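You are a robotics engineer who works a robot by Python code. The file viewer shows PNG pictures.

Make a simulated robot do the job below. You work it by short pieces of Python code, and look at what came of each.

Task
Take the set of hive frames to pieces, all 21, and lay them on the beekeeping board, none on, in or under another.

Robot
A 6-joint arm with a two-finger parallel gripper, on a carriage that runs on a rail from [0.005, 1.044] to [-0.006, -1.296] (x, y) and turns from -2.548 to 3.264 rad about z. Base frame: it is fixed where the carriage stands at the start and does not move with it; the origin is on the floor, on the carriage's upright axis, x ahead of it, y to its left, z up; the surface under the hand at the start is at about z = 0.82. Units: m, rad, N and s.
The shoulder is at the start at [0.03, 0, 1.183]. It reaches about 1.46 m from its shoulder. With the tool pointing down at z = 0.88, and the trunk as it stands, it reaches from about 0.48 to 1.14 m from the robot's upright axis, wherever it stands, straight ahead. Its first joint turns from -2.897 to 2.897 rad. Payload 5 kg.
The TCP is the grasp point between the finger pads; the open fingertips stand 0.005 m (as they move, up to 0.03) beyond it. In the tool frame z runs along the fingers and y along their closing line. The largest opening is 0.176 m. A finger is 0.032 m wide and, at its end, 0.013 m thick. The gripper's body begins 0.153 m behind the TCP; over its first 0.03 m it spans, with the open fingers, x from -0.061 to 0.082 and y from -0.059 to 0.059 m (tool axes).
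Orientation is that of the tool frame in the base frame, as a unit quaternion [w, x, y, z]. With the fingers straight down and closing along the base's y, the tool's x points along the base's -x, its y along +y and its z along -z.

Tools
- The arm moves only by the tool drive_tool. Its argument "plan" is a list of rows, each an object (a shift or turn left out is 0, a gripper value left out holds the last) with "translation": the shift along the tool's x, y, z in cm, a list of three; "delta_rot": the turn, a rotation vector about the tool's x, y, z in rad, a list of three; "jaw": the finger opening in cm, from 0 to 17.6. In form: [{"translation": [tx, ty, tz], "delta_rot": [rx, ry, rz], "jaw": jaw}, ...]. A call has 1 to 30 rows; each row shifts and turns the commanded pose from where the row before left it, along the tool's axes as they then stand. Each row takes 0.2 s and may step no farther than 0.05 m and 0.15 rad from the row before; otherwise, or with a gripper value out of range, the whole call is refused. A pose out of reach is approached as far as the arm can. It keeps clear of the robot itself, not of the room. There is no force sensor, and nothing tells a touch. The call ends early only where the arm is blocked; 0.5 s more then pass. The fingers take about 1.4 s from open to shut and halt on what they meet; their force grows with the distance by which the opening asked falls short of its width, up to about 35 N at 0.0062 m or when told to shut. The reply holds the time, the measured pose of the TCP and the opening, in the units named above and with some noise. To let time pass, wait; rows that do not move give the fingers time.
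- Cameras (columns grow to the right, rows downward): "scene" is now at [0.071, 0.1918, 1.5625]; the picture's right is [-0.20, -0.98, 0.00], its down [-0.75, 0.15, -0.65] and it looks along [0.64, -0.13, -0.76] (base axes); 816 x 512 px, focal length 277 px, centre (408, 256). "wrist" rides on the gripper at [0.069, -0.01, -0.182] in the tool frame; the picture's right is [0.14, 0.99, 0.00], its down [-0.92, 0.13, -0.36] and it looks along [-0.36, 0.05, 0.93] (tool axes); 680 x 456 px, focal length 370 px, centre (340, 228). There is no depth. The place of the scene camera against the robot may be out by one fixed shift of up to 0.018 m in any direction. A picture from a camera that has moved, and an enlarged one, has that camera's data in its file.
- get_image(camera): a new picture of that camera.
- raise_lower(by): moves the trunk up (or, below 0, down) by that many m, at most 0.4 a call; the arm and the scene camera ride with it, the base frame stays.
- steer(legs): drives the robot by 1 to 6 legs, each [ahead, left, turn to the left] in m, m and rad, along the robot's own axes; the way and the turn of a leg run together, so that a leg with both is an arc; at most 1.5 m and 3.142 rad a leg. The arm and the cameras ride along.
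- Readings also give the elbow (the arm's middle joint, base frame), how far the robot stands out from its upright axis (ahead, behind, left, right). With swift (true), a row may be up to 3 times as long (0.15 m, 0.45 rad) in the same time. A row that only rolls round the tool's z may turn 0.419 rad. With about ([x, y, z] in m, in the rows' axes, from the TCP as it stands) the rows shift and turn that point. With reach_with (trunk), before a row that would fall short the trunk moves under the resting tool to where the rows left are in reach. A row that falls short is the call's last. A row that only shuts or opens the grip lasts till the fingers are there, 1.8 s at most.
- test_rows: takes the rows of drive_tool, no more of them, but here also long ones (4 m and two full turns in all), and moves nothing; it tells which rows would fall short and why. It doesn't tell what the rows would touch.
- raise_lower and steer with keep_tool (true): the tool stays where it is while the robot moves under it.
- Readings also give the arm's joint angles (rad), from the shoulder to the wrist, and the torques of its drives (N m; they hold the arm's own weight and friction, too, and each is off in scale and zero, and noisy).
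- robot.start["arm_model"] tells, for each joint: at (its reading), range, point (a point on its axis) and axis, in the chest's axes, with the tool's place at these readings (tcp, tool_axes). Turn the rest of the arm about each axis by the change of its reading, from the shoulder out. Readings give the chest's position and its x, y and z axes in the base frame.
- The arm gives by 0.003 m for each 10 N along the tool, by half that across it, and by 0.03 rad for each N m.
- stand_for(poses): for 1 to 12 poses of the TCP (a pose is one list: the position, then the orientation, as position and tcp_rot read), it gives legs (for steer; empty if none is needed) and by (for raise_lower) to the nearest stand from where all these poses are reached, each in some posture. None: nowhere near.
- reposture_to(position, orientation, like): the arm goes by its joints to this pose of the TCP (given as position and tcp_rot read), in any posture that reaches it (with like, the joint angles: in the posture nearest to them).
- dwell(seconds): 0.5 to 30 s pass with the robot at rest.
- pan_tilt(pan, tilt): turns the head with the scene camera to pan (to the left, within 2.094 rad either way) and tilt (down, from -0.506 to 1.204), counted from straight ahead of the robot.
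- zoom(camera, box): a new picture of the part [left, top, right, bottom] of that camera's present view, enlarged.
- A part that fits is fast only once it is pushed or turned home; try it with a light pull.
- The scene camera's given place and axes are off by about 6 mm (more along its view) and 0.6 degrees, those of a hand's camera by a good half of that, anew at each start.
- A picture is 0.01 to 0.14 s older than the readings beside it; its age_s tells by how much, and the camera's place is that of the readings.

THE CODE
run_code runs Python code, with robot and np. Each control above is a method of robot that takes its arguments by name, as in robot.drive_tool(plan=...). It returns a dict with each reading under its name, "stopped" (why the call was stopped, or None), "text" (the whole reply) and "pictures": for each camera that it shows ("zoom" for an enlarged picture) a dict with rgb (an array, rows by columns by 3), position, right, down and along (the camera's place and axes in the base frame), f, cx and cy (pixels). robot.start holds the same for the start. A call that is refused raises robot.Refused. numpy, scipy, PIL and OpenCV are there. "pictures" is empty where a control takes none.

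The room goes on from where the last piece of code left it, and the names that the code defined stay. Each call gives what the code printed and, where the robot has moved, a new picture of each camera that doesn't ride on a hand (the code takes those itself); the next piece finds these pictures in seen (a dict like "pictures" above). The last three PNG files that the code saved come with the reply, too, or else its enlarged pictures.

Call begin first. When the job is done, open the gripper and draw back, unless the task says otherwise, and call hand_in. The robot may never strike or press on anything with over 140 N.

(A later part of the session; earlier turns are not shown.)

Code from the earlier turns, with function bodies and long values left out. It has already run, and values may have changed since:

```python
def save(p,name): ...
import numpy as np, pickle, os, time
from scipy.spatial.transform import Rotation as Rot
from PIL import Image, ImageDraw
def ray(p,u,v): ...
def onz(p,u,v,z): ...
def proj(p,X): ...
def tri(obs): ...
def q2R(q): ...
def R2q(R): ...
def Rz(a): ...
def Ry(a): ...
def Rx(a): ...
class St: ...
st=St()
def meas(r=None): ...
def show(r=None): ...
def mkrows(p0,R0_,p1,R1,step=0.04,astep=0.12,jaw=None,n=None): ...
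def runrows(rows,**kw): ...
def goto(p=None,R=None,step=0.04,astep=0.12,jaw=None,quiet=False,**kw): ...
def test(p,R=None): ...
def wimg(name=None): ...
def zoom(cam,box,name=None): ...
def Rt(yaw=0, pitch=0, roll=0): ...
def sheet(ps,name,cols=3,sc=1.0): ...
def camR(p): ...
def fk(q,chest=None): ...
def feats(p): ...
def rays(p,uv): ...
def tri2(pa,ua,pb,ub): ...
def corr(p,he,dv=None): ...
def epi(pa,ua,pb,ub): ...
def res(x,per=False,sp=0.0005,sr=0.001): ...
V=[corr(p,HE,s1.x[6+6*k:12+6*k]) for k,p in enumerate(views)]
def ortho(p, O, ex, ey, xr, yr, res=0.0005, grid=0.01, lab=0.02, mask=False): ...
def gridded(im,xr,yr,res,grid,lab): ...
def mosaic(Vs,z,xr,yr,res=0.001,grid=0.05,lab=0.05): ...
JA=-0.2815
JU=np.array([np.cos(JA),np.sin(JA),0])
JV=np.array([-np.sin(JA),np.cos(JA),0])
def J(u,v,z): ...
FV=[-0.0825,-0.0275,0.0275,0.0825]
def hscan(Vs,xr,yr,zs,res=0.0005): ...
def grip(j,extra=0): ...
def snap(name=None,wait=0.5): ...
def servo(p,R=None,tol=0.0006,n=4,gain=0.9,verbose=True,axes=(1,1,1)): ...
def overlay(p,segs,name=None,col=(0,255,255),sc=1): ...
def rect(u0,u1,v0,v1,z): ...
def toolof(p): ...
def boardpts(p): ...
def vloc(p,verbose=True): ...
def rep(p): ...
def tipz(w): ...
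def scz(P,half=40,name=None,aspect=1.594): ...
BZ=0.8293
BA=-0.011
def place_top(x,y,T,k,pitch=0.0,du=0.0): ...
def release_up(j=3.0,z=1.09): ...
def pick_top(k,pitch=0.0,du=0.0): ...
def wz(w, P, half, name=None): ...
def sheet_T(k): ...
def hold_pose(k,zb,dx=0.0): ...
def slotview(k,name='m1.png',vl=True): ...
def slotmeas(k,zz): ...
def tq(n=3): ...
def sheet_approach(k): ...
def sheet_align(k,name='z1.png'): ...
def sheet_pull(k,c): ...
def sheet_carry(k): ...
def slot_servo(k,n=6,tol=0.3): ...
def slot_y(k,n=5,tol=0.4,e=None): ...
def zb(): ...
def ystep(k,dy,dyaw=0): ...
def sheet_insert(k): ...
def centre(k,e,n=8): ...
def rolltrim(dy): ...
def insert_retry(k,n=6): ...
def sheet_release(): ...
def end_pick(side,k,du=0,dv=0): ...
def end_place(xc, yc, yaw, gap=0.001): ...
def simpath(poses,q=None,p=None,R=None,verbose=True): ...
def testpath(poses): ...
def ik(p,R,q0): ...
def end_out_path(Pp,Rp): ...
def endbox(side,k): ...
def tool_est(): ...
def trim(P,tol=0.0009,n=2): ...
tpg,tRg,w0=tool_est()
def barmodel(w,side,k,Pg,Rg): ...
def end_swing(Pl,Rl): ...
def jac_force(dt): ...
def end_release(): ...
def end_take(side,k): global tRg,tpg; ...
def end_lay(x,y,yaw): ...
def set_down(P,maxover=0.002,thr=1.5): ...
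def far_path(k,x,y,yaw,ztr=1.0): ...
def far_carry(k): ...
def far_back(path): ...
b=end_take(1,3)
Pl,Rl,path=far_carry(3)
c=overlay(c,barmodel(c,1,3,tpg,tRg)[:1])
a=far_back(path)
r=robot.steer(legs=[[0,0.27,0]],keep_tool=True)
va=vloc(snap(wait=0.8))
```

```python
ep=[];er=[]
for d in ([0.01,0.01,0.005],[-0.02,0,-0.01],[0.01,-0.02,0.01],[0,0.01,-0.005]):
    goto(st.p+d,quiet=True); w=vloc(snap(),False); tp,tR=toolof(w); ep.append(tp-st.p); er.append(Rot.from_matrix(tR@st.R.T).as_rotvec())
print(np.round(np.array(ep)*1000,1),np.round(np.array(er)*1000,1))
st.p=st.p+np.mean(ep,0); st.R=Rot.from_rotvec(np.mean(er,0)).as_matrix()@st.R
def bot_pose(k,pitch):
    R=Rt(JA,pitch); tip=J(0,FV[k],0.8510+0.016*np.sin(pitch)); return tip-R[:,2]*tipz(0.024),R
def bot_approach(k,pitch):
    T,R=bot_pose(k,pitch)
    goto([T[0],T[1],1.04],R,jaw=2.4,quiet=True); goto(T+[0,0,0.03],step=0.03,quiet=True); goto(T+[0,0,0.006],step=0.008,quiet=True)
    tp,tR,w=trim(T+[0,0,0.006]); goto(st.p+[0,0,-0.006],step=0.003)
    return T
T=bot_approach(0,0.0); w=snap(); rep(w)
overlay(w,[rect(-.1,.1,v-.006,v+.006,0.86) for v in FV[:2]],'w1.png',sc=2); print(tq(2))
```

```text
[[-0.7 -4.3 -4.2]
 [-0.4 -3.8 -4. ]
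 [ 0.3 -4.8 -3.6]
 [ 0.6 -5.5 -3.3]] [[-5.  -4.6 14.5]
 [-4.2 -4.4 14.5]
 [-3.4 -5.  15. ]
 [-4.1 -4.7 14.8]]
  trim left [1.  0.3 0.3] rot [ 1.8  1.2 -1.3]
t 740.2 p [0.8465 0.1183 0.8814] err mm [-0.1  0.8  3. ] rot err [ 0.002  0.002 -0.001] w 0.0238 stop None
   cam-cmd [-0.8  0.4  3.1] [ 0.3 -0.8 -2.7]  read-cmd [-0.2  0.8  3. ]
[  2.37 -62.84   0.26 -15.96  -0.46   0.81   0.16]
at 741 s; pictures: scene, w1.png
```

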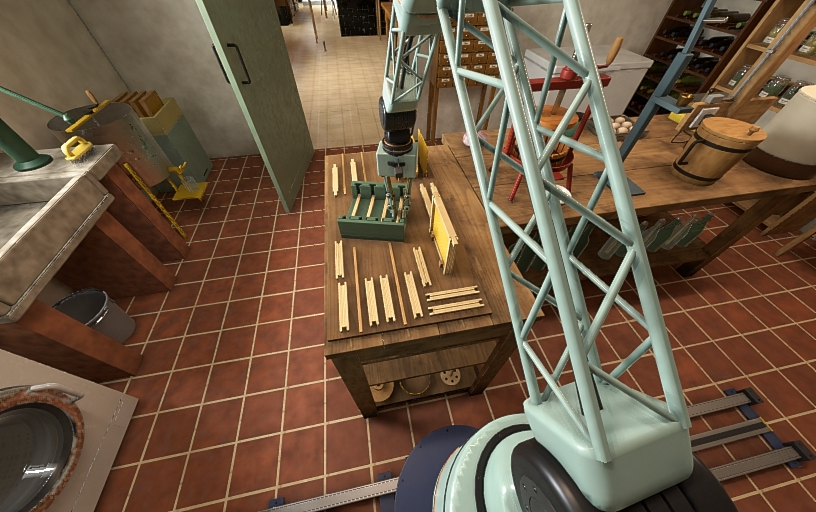

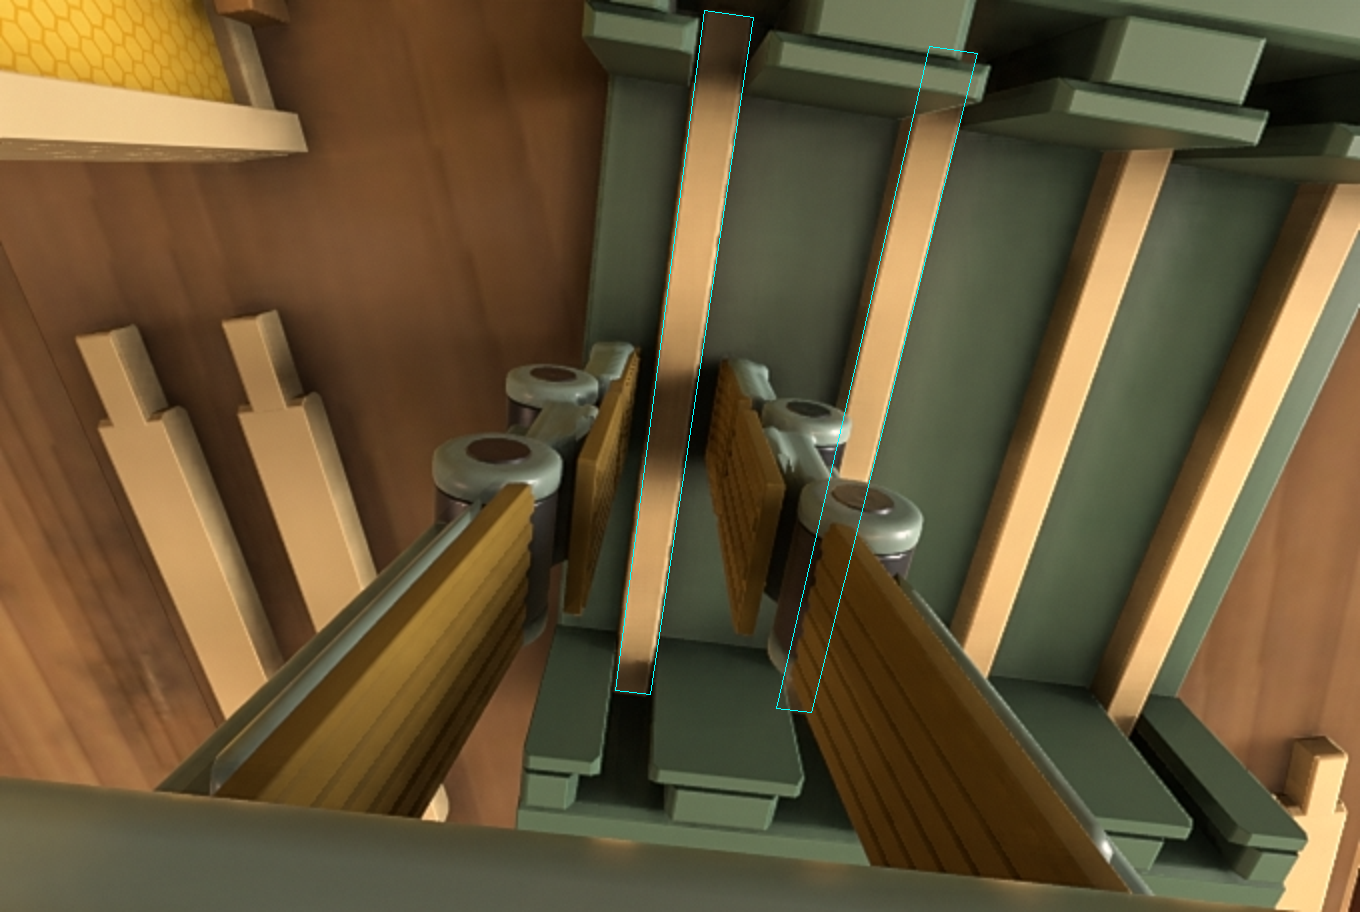

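```python
def bot_take(T):
    global tpg,tRg
    tp,tR,w=tool_est(); t0=tq(2)
    dz=np.clip(T[2]-0.0003-tp[2],-0.0025,0.002)
    if abs(dz)>0.0005: goto(st.p+[0,0,dz],step=0.002,quiet=True)
    F=jac_force(tq(2)-t0); print('  down',round(dz*1000,1),'F',round(F,1))
    if F>2: goto(st.p+[0,0,0.001],quiet=True)
    grip(1.6); grip(0); print('grip',st.last['width']); assert 0.009<st.last['width']<0.0145
    tpg,tRg,w=tool_est(); print('  grip z',tpg[2])
    for dz,s in ((0.006,0.002),(0.024,0.004),(0.024,0.004),(0.024,0.005)):
        goto(st.p+[0,0,dz],step=s,quiet=True); F=jac_force(tq(2)-t0); print('  pull',round(F,1),st.last['width']); assert F>-8
    goto([st.p[0],st.p[1],1.04],step=0.03,quiet=True)
    return snap()
w=bot_take(T); save(w,'w1.png'); scz(J(0,FV[0],0.95),45,'z1.png')
```

```text
down -1.7 F 6.8
grip 0.0119
  grip z 0.8788335317932466
  pull 0.1 0.0119
  pull -0.6 0.0119
  pull -0.3 0.0119
  pull 0.9 0.0119
at 754 s; pictures: scene, w1.png, z1.png
```

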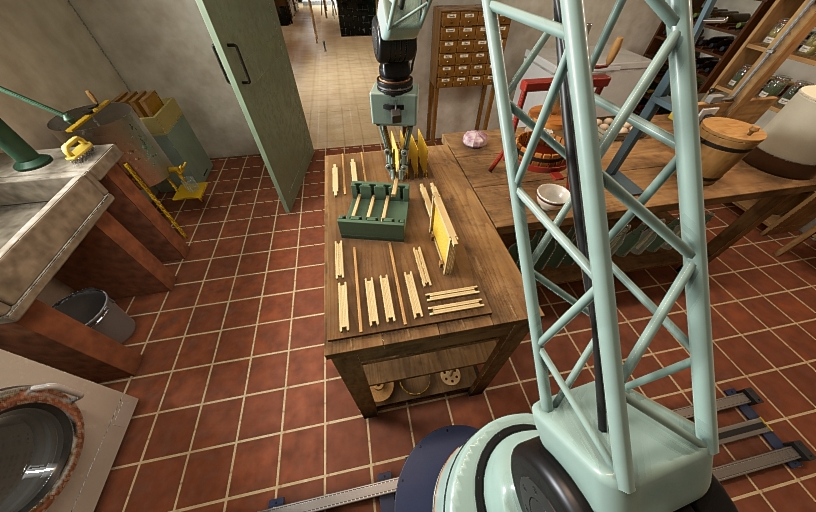

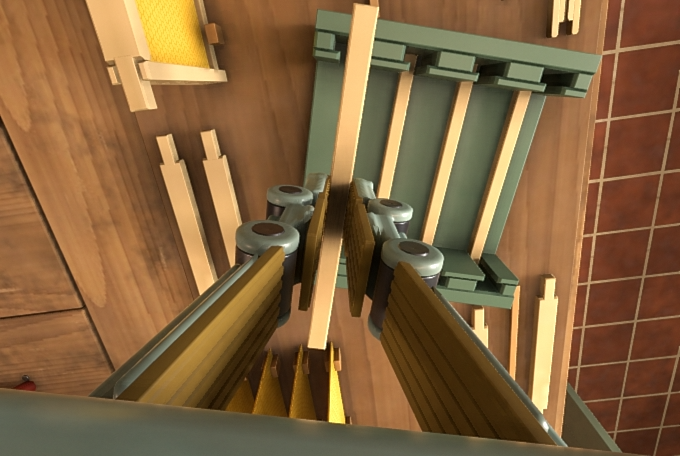

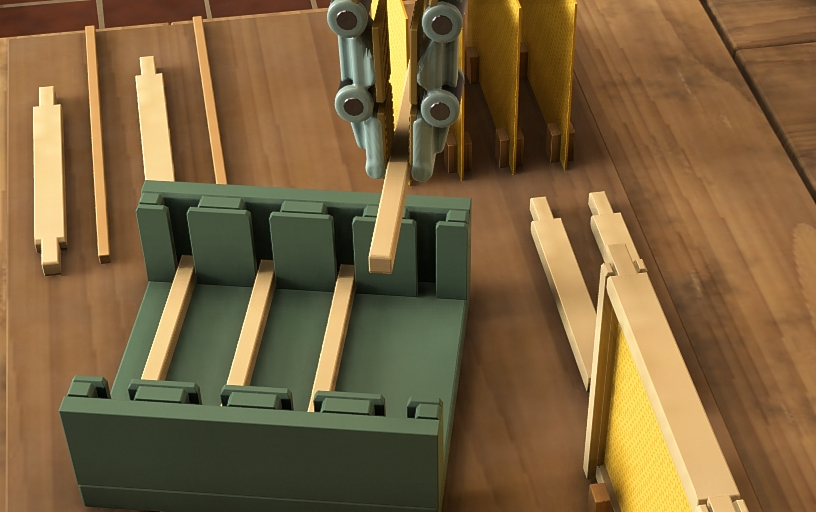

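```python
def bot_lay(x,y,k,T,pitch):
    R=Rt(BA,pitch); P=np.array([x,y,BZ+0.0003])+Rz(BA-JA)@(T-J(0,FV[k],0.850))
    t=testpath([(np.array([P[0],P[1],1.04]),R),(P,R)]); assert t.startswith('every'),t
    goto([P[0],P[1],1.04],R,step=0.03,quiet=True); goto(P+[0,0,0.04],step=0.02,quiet=True); goto(P+[0,0,0.014],step=0.008,quiet=True)
    return P
def bot_release():
    goto(st.p+[0,0,0.001],quiet=True); grip(1.9); goto(st.p+[0,0,0.02],step=0.006,quiet=True); goto([st.p[0],st.p[1],1.04],step=0.03,quiet=True); return snap()
P=bot_lay(0.882,0.034,0,T,0.0); w=snap('w1.png'); rep(w)
```

```text
cam-cmd [-0.8  1.8  1.7] [ 0.3 -3.4 -1.1]  read-cmd [-1.2  0.4  0.6]
at 759 s; pictures: scene, w1.png
```

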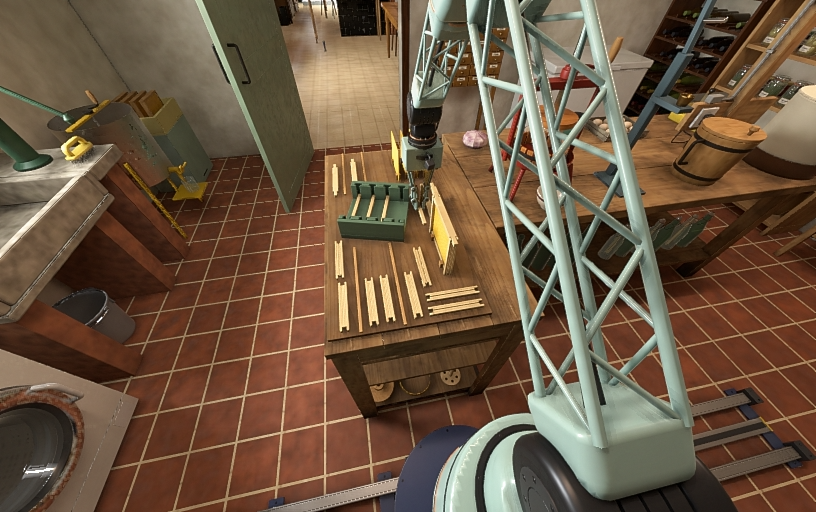

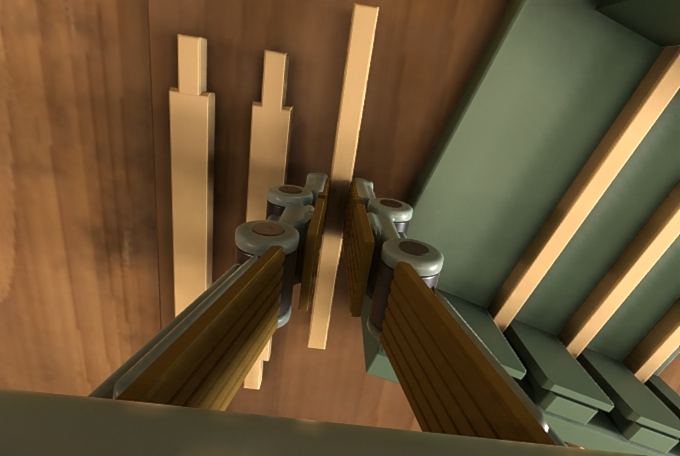

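```python
set_down(P); a=bot_release()
def bot_pose(k,pitch):
    R=Rt(JA,pitch); tip=J(0,FV[k],0.8518+0.016*np.sin(pitch)*0.8); return tip-R[:,2]*tipz(0.024),R
T=bot_approach(1,0.15); b=bot_take(T)
P=bot_lay(1.125,0.142,1,T,0.15); c=snap(); rep(c)
sheet([a,b,c],'m1.png',2)
```

```text
set down [(3.5, -0.4), (2.0, -0.4), (1.0, -0.4), (0.0, 1.7)] off [ 0.7 -0.9 -2.6]
  trim left [-0.7 -0.7  0.5] rot [ 2.5  1.  -1.2]
t 776.3 p [0.8547 0.172  0.8834] err mm [-1.5  0.9  2.9] rot err [ 0.003 -0.002 -0.   ] w 0.0241 stop None
  down -0.5 F 0.0
grip 0.0123
  grip z 0.8824809366848211
  pull 0.1 0.0123
  pull -0.4 0.0123
  pull -2.9 0.0123
  pull 1.4 0.0123
   cam-cmd [-0.3  1.   4.2] [-2.1 -3.6  0.2]  read-cmd [-0.6  0.8  3.6]
at 795 s; pictures: scene, m1.png
```

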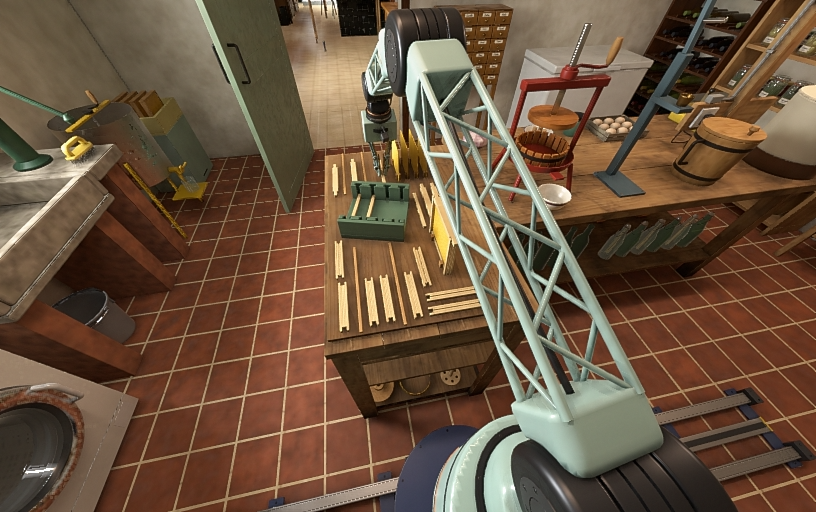

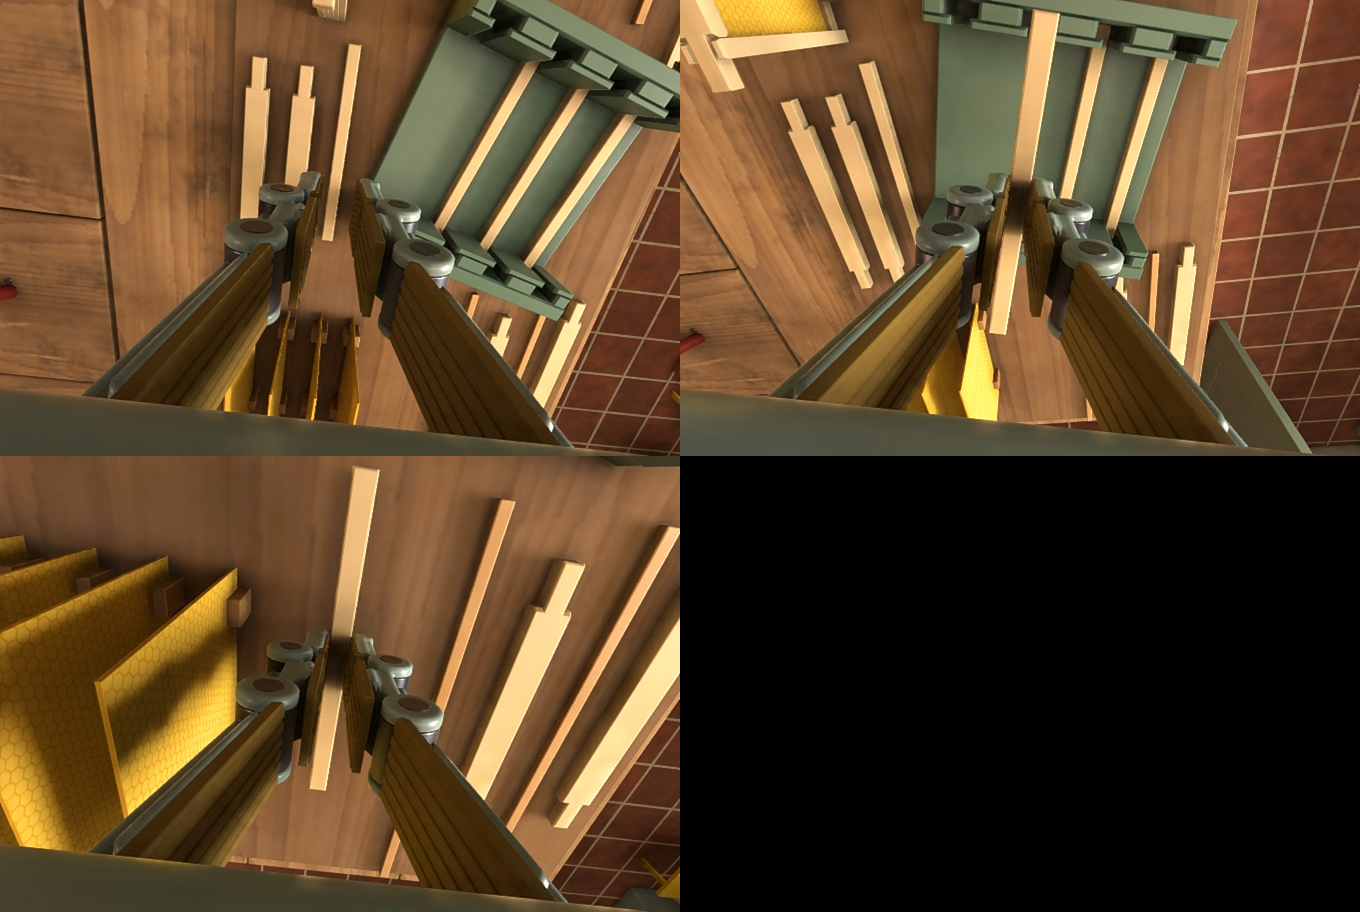

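```python
set_down(P); a=bot_release()
T=bot_approach(2,0.15); b=bot_take(T)
P=bot_lay(1.125,0.181,2,T,0.15); c=snap(); rep(c)
sheet([a,b,c],'m1.png',2)
```

```text
set down [(3.5, -0.1), (2.0, -0.2), (1.0, 1.9)] off [ 1.3 -0.9 -3. ]
  trim left [-0.2 -0.3  0.6] rot [ 0.8 -3.   0.7]
t 811.6 p [0.8713 0.225  0.8825] err mm [0.6 2.1 2.3] rot err [ 0.001 -0.002  0.002] w 0.0241 stop None
  down -1.0 F 3.2
grip 0.0118
  grip z 0.8827462349627541
  pull -1.6 0.0118
  pull -3.8 0.0118
  pull -1.6 0.0118
  pull -0.3 0.0118
   cam-cmd [-1.   2.3  1.8] [-1.2 -1.2 -3.1]  read-cmd [-1.6  1.1  2.9]
at 831 s; pictures: scene, m1.png
```

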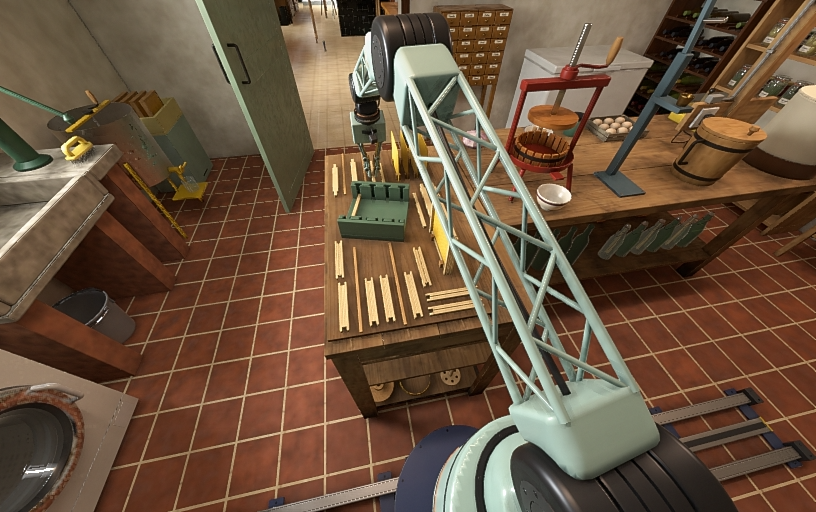

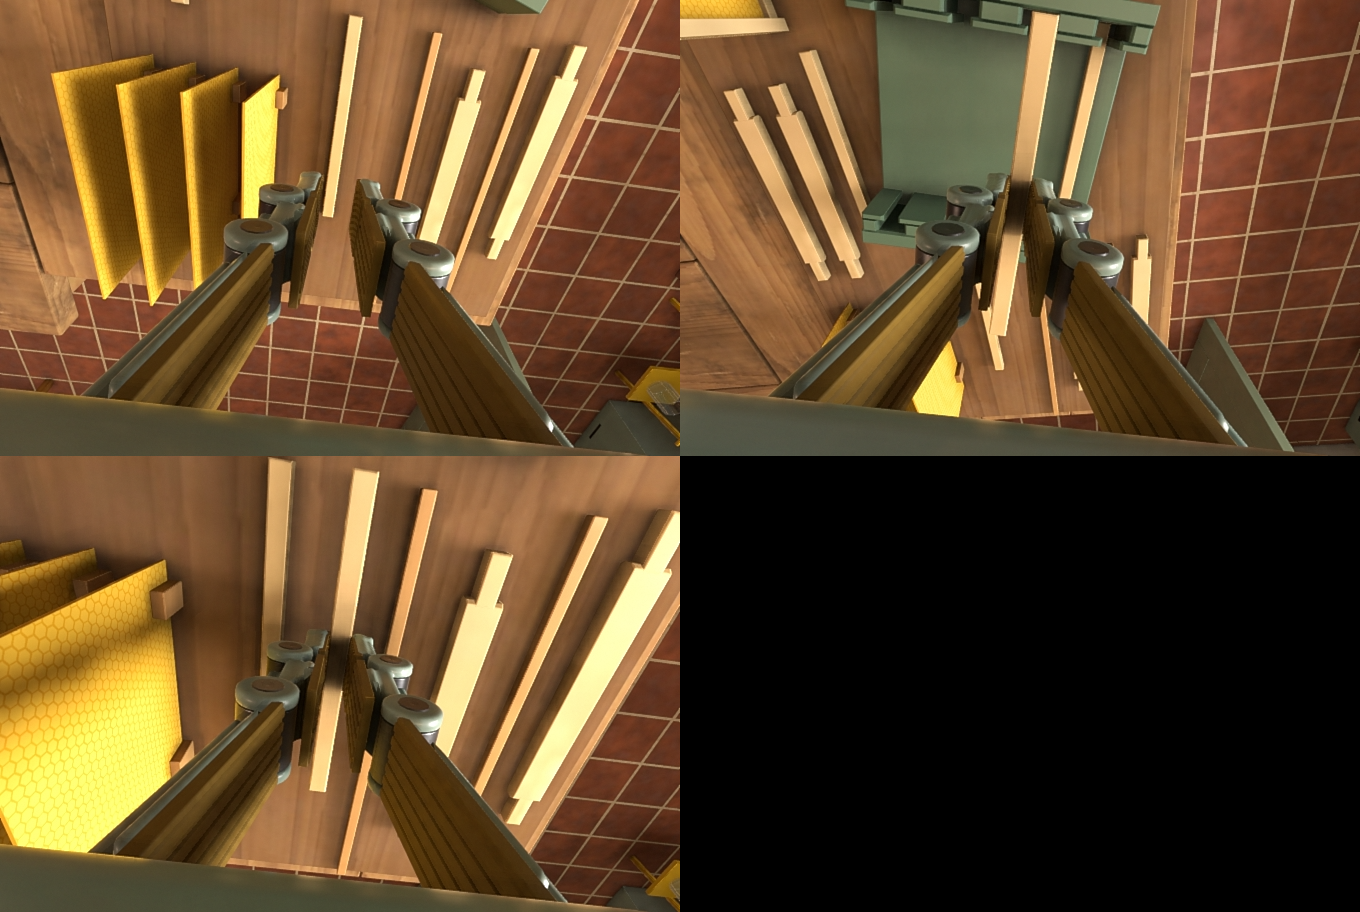

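```python
set_down(P); a=bot_release()
T=bot_approach(3,0.0); b=bot_take(T)
P=bot_lay(0.902,0.353,3,T,0.0); c=snap(); rep(c)
sheet([a,b,c],'m1.png',2)
```

```text
set down [(3.5, -0.7), (2.0, -0.7), (1.0, 0.0), (0.0, 3.8)] off [-0.2 -0.3 -3. ]
  trim left [0.5 0.3 0.4] rot [ 4.8 -4.  -3.8]
t 848.7 p [0.8906 0.2777 0.8819] err mm [0.2 1.2 3.9] rot err [ 0.004 -0.003 -0.003] w 0.024 stop None
  down -0.5 F 0.1
grip 0.0121
  grip z 0.8785324621679003
  pull -2.5 0.0121
  pull -4.0 0.0121
  pull -1.3 0.0121
  pull 0.7 0.0121
   cam-cmd [2.2 1.1 2.1] [ 1.  -1.8 -2.5]  read-cmd [1.7 0.1 1.7]
at 866 s; pictures: scene, m1.png
```

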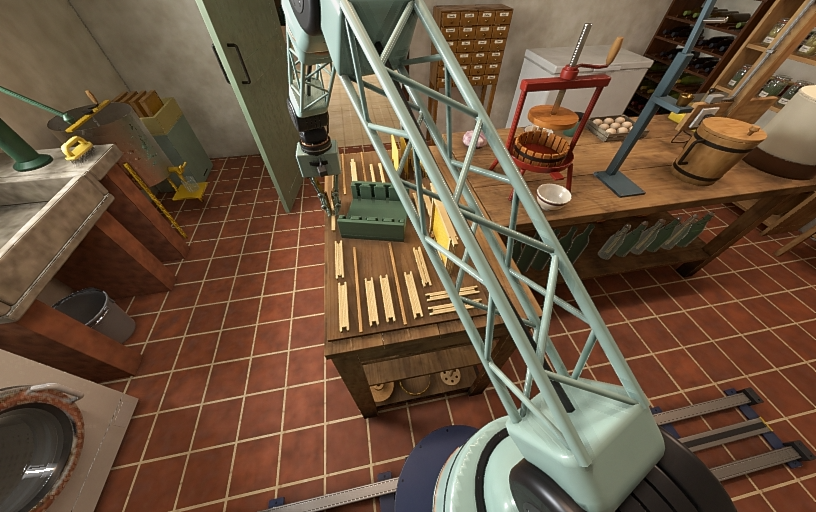

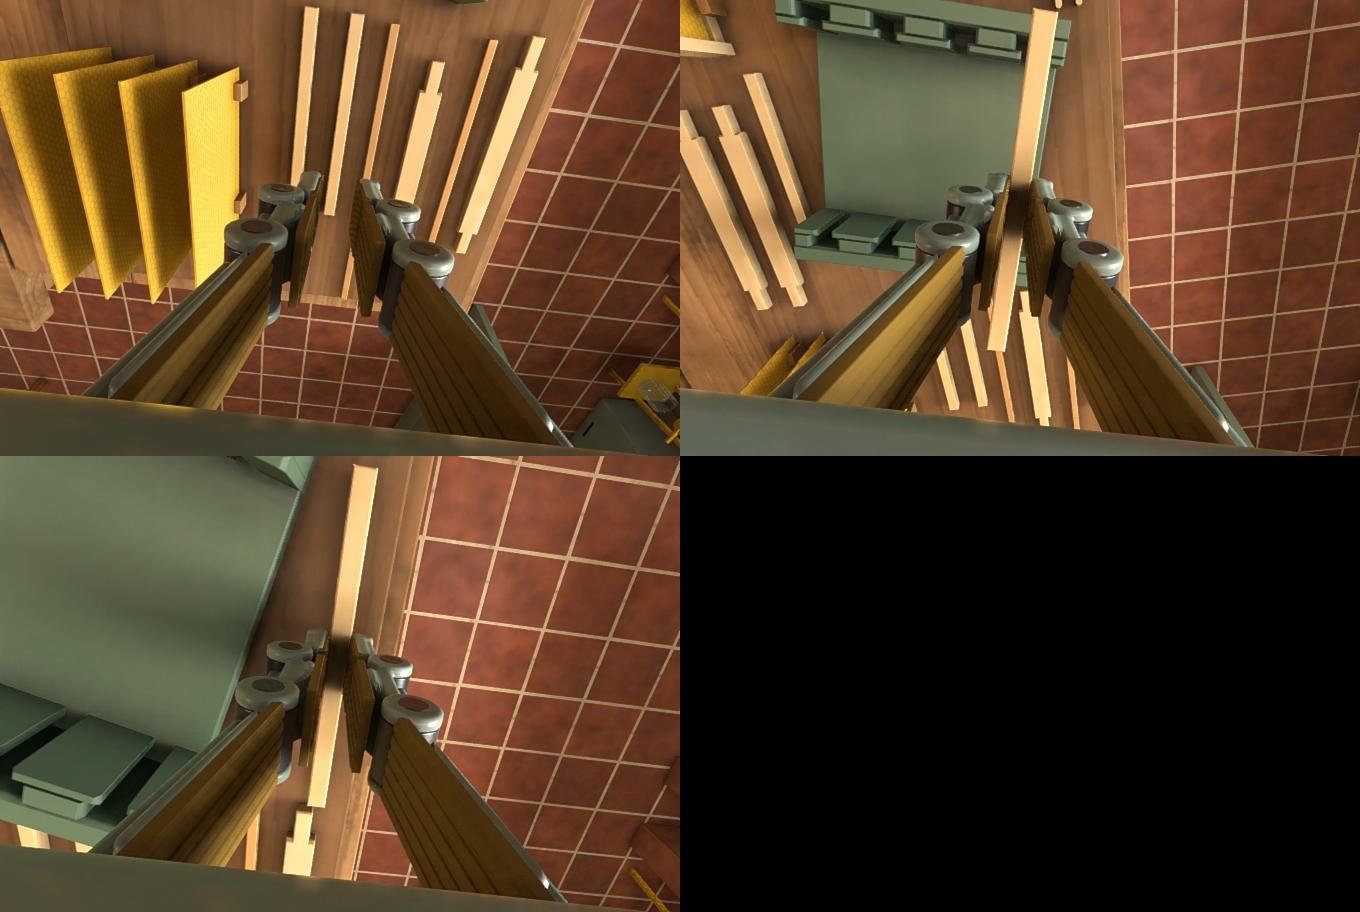

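```python
set_down(P+[-0.004,0,0]); a=bot_release()
FIN=[]
for Pv,Rv in (([0.9,0.2,1.14],Rt(0,-0.15)),([1.08,0.16,1.14],Rt(0,0.05)),([0.62,0.16,1.14],Rt(0,-0.3))):
    t=test(Pv,Rv); print(t)
    if t.startswith('every'):
        goto(Pv,Rv,jaw=17.6,quiet=True); FIN.append(vloc(snap(wait=0.8)))
for i,p in enumerate(FIN): Image.fromarray(p['rgb']).resize((1360,912),Image.BICUBIC).save('f%d.png'%i)
```

```text
set down [(3.5, -0.0), (2.0, -0.6), (1.0, -0.0), (0.0, -0.4), (-1.0, 0.4), (-2.0, 2.6)] off [ 0.  -0.7 -3. ]
every row is in reach
   vloc n 134 [-0.2 -0.1  0.3 -2.4  0.4  0.3] med 0.25
every row is in reach
   vloc n 274 [ 0.3 -0.8 -0.  -0.3 -1.  -0.2] med 0.3
every row is in reach
   vloc n 432 [ 0.4  2.7  0.1  0.1 -0.3  0.1] med 0.26
at 887 s; pictures: scene, f0.png, f1.png, f2.png
```

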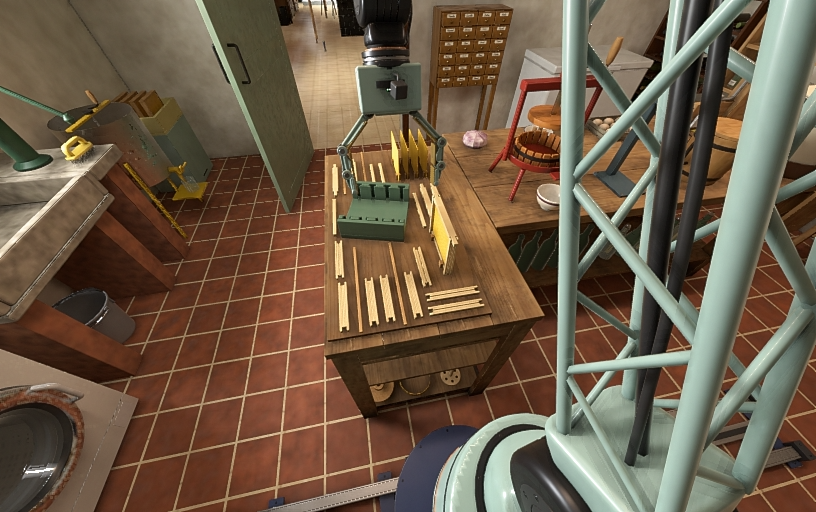

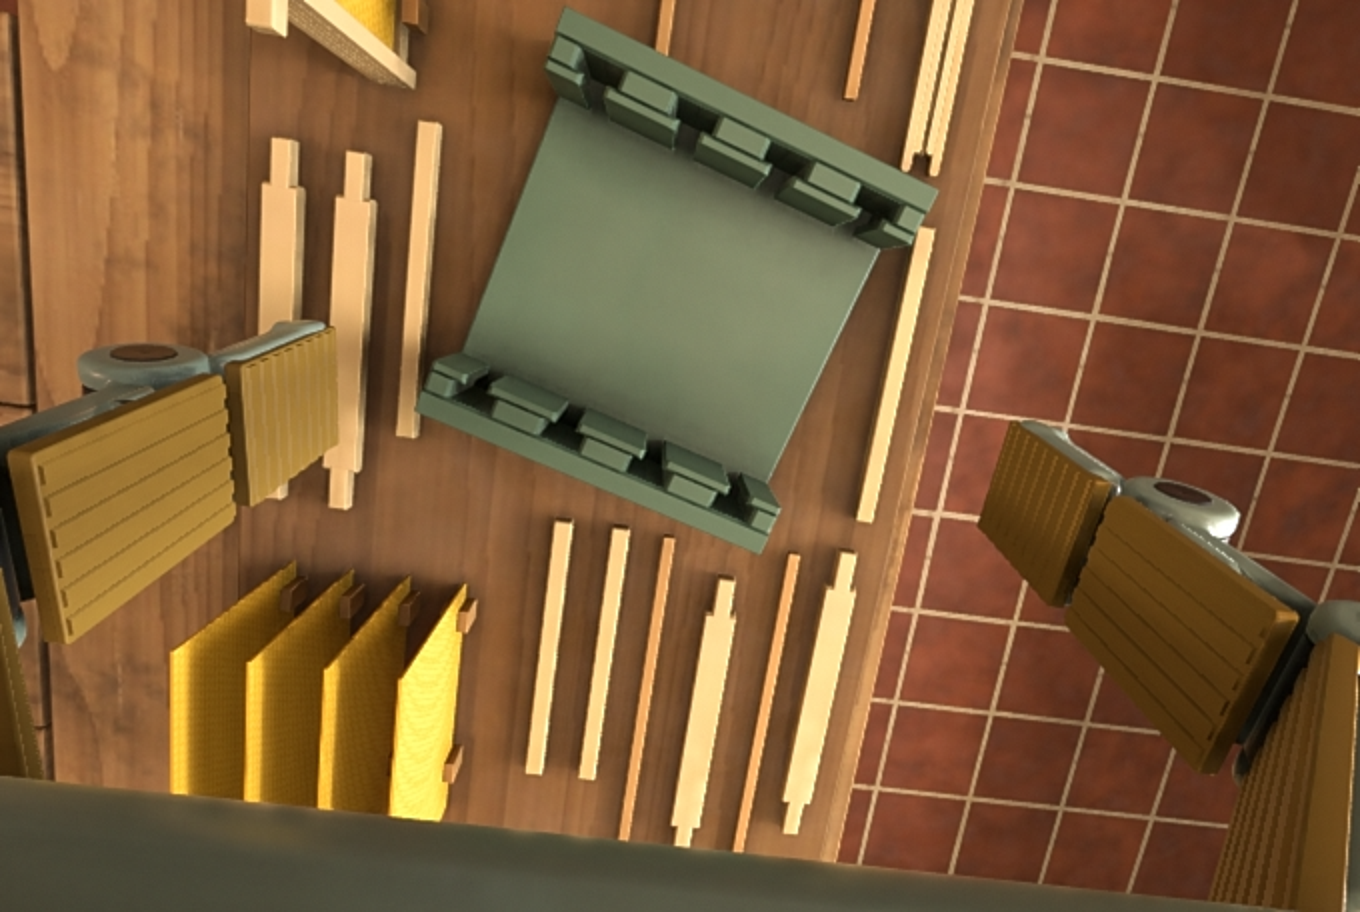

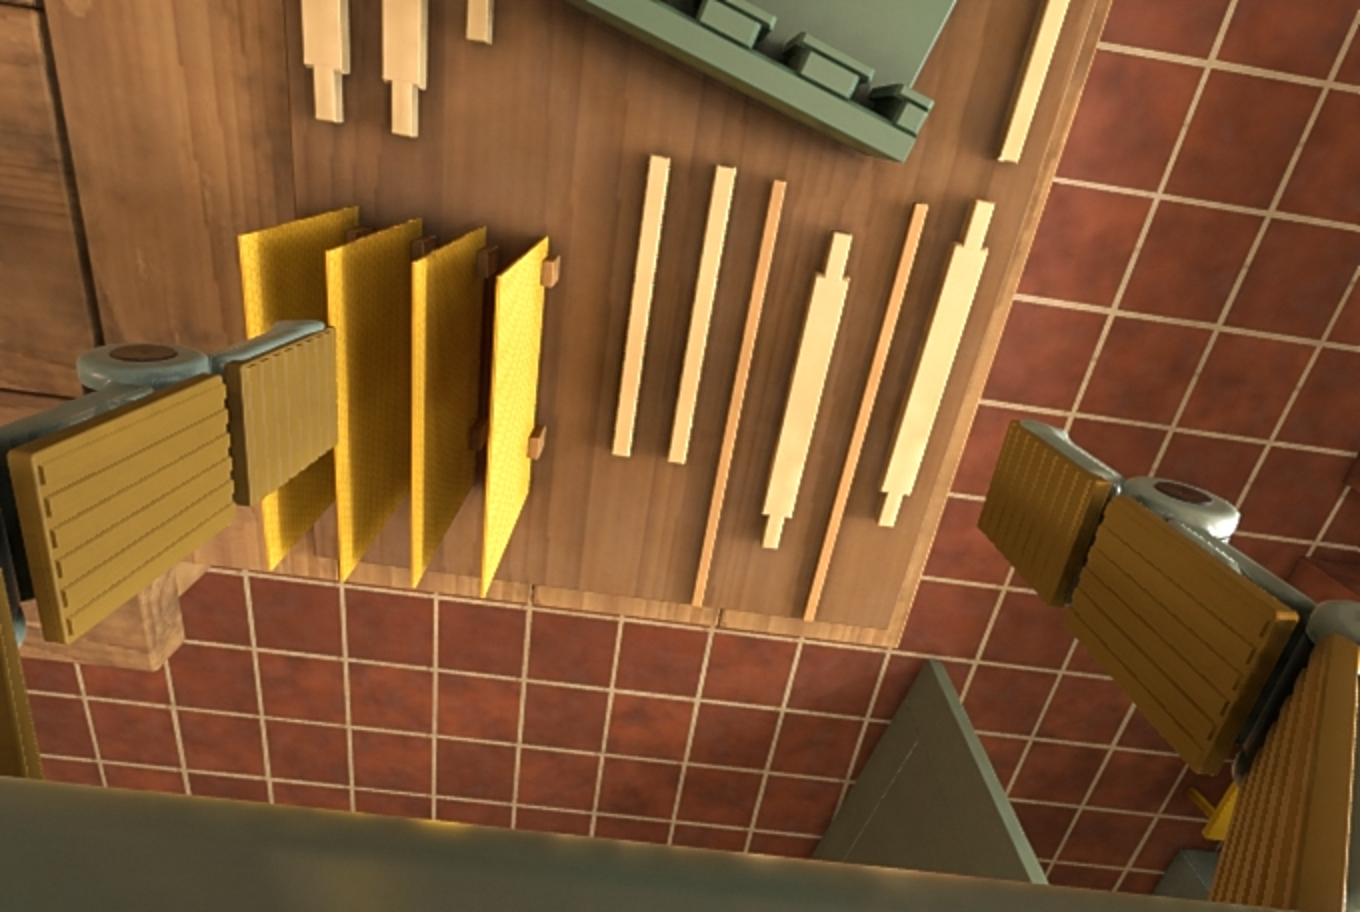

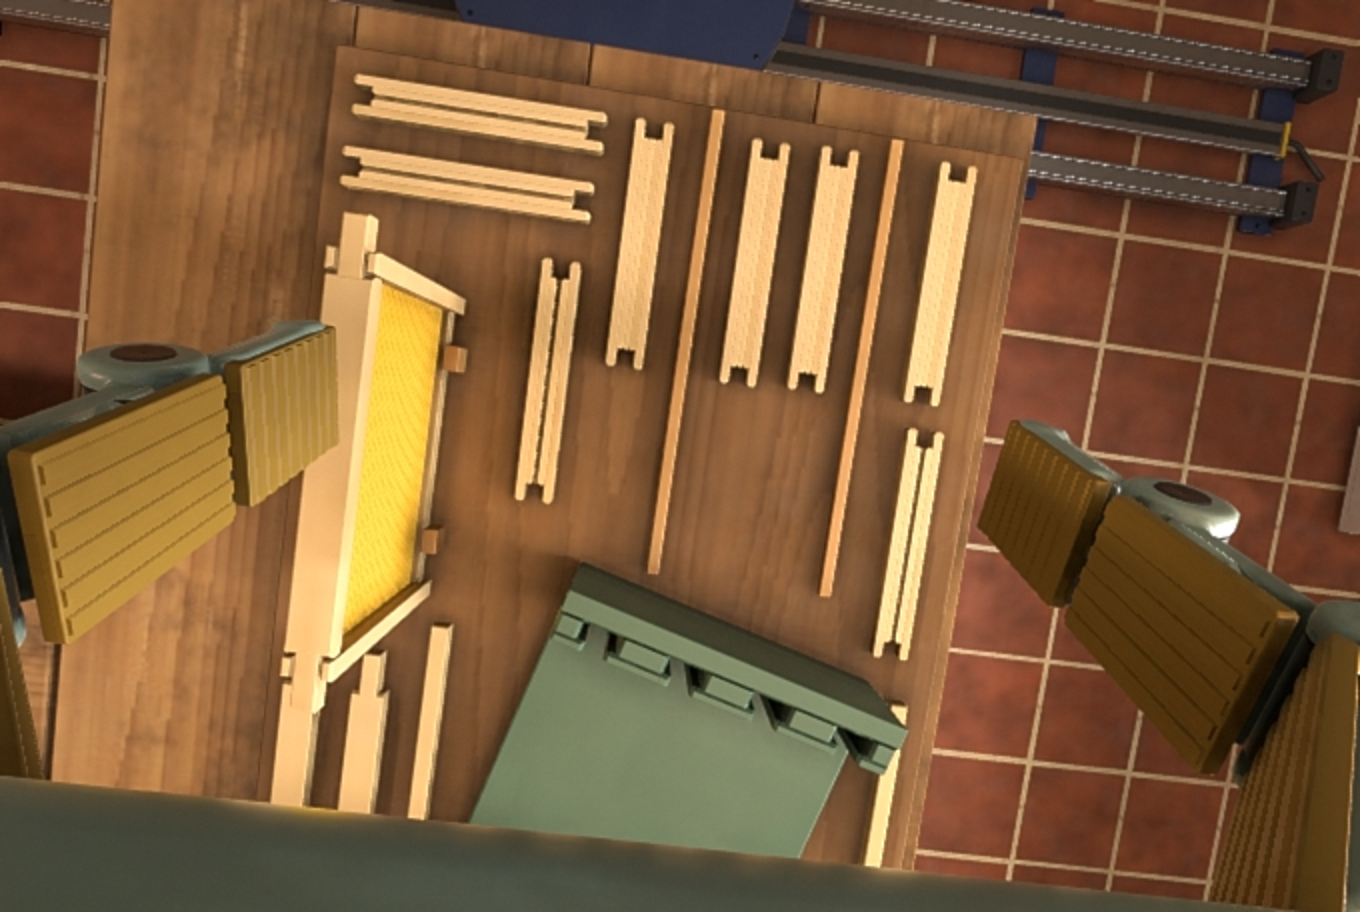

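```python
goto([0.62,0.15,1.12],Rt(0,0),quiet=True); wn=vloc(snap(wait=0.8))
A=ortho(V[16],[0,0,0.989],[1,0,0],[0,1,0],(0.52,0.80),(-0.03,0.05),0.0003); B=ortho(wn,[0,0,0.989],[1,0,0],[0,1,0],(0.52,0.80),(-0.03,0.05),0.0003)
sheet([A,B],'m1.png',1)
ortho(FIN[0],[0,0,0.835],[1,0,0],[0,1,0],(0.70,1.30),(-0.10,0.40),0.0006,0.05,0.05).save('m2.png')
goto([0.72,0.0,1.32],Rt(0,0)); robot.dwell(seconds=5)
scz([0.8,0.15,0.85],108,'z1.png')
```

```text
vloc n 391 [-1.5  0.1 -0.4  2.7  0.3 -0.1] med 0.28
t 890.9 p [0.7215 0.0017 1.3251] err mm [1.5 1.7 5.1] rot err [ 0.002  0.002 -0.004] w 0.1757 stop None
at 896 s; pictures: scene, m1.png, m2.png, z1.png
```

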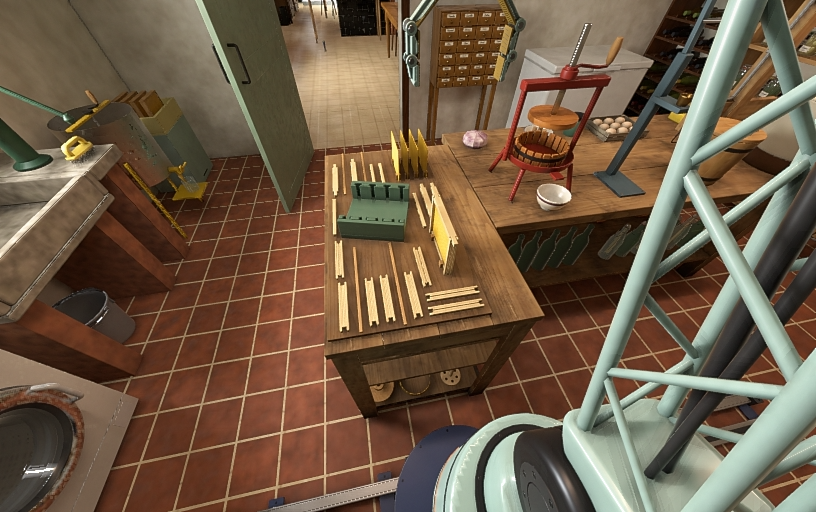

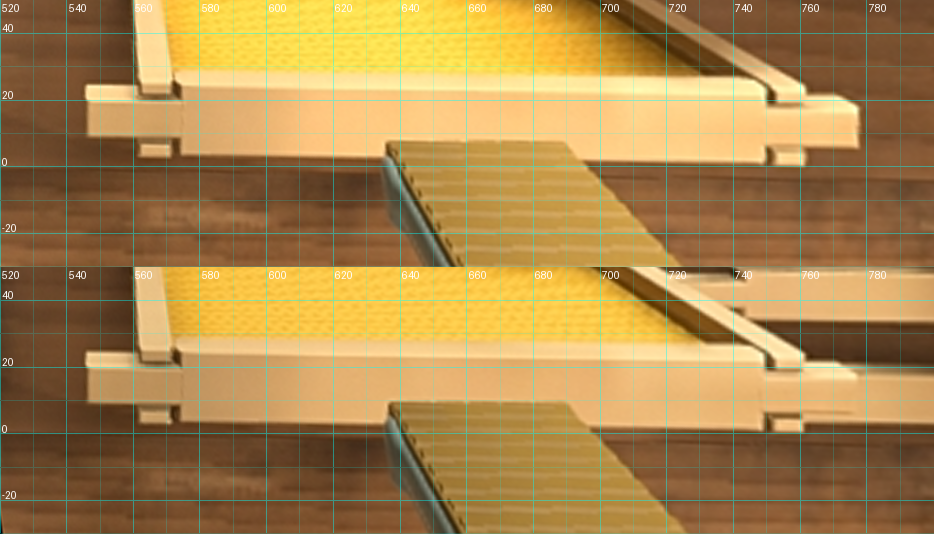

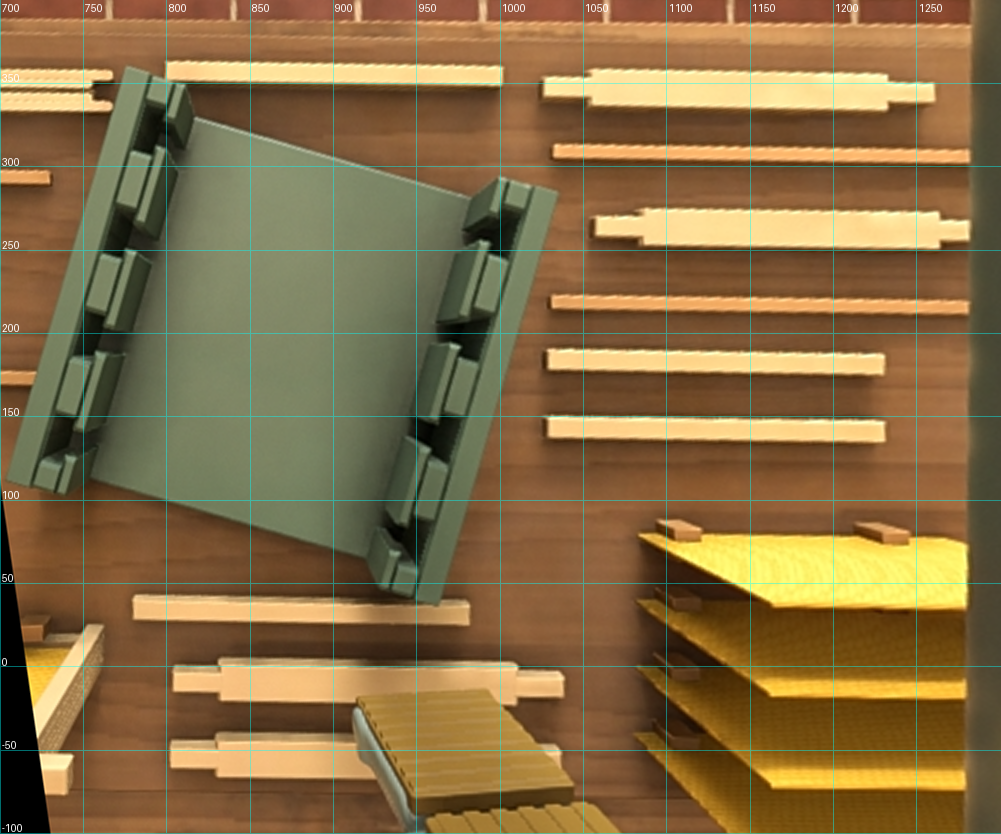

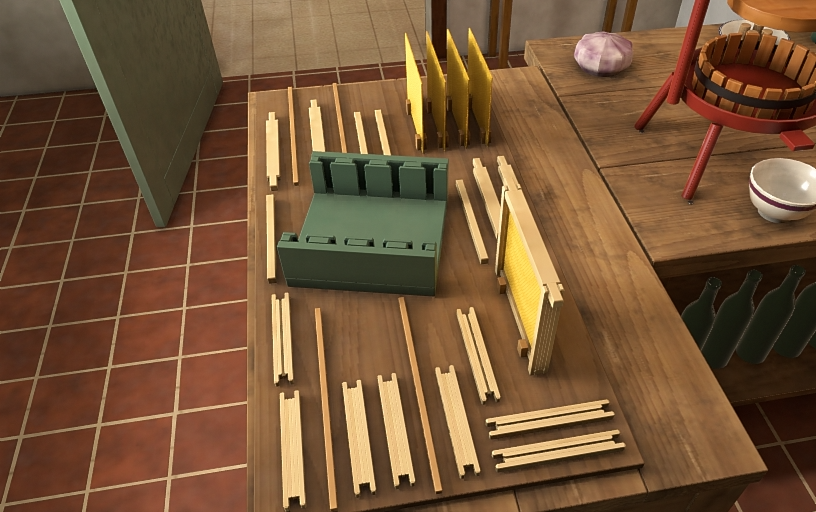

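Request:
hand_in()

```text
Handed in.
```

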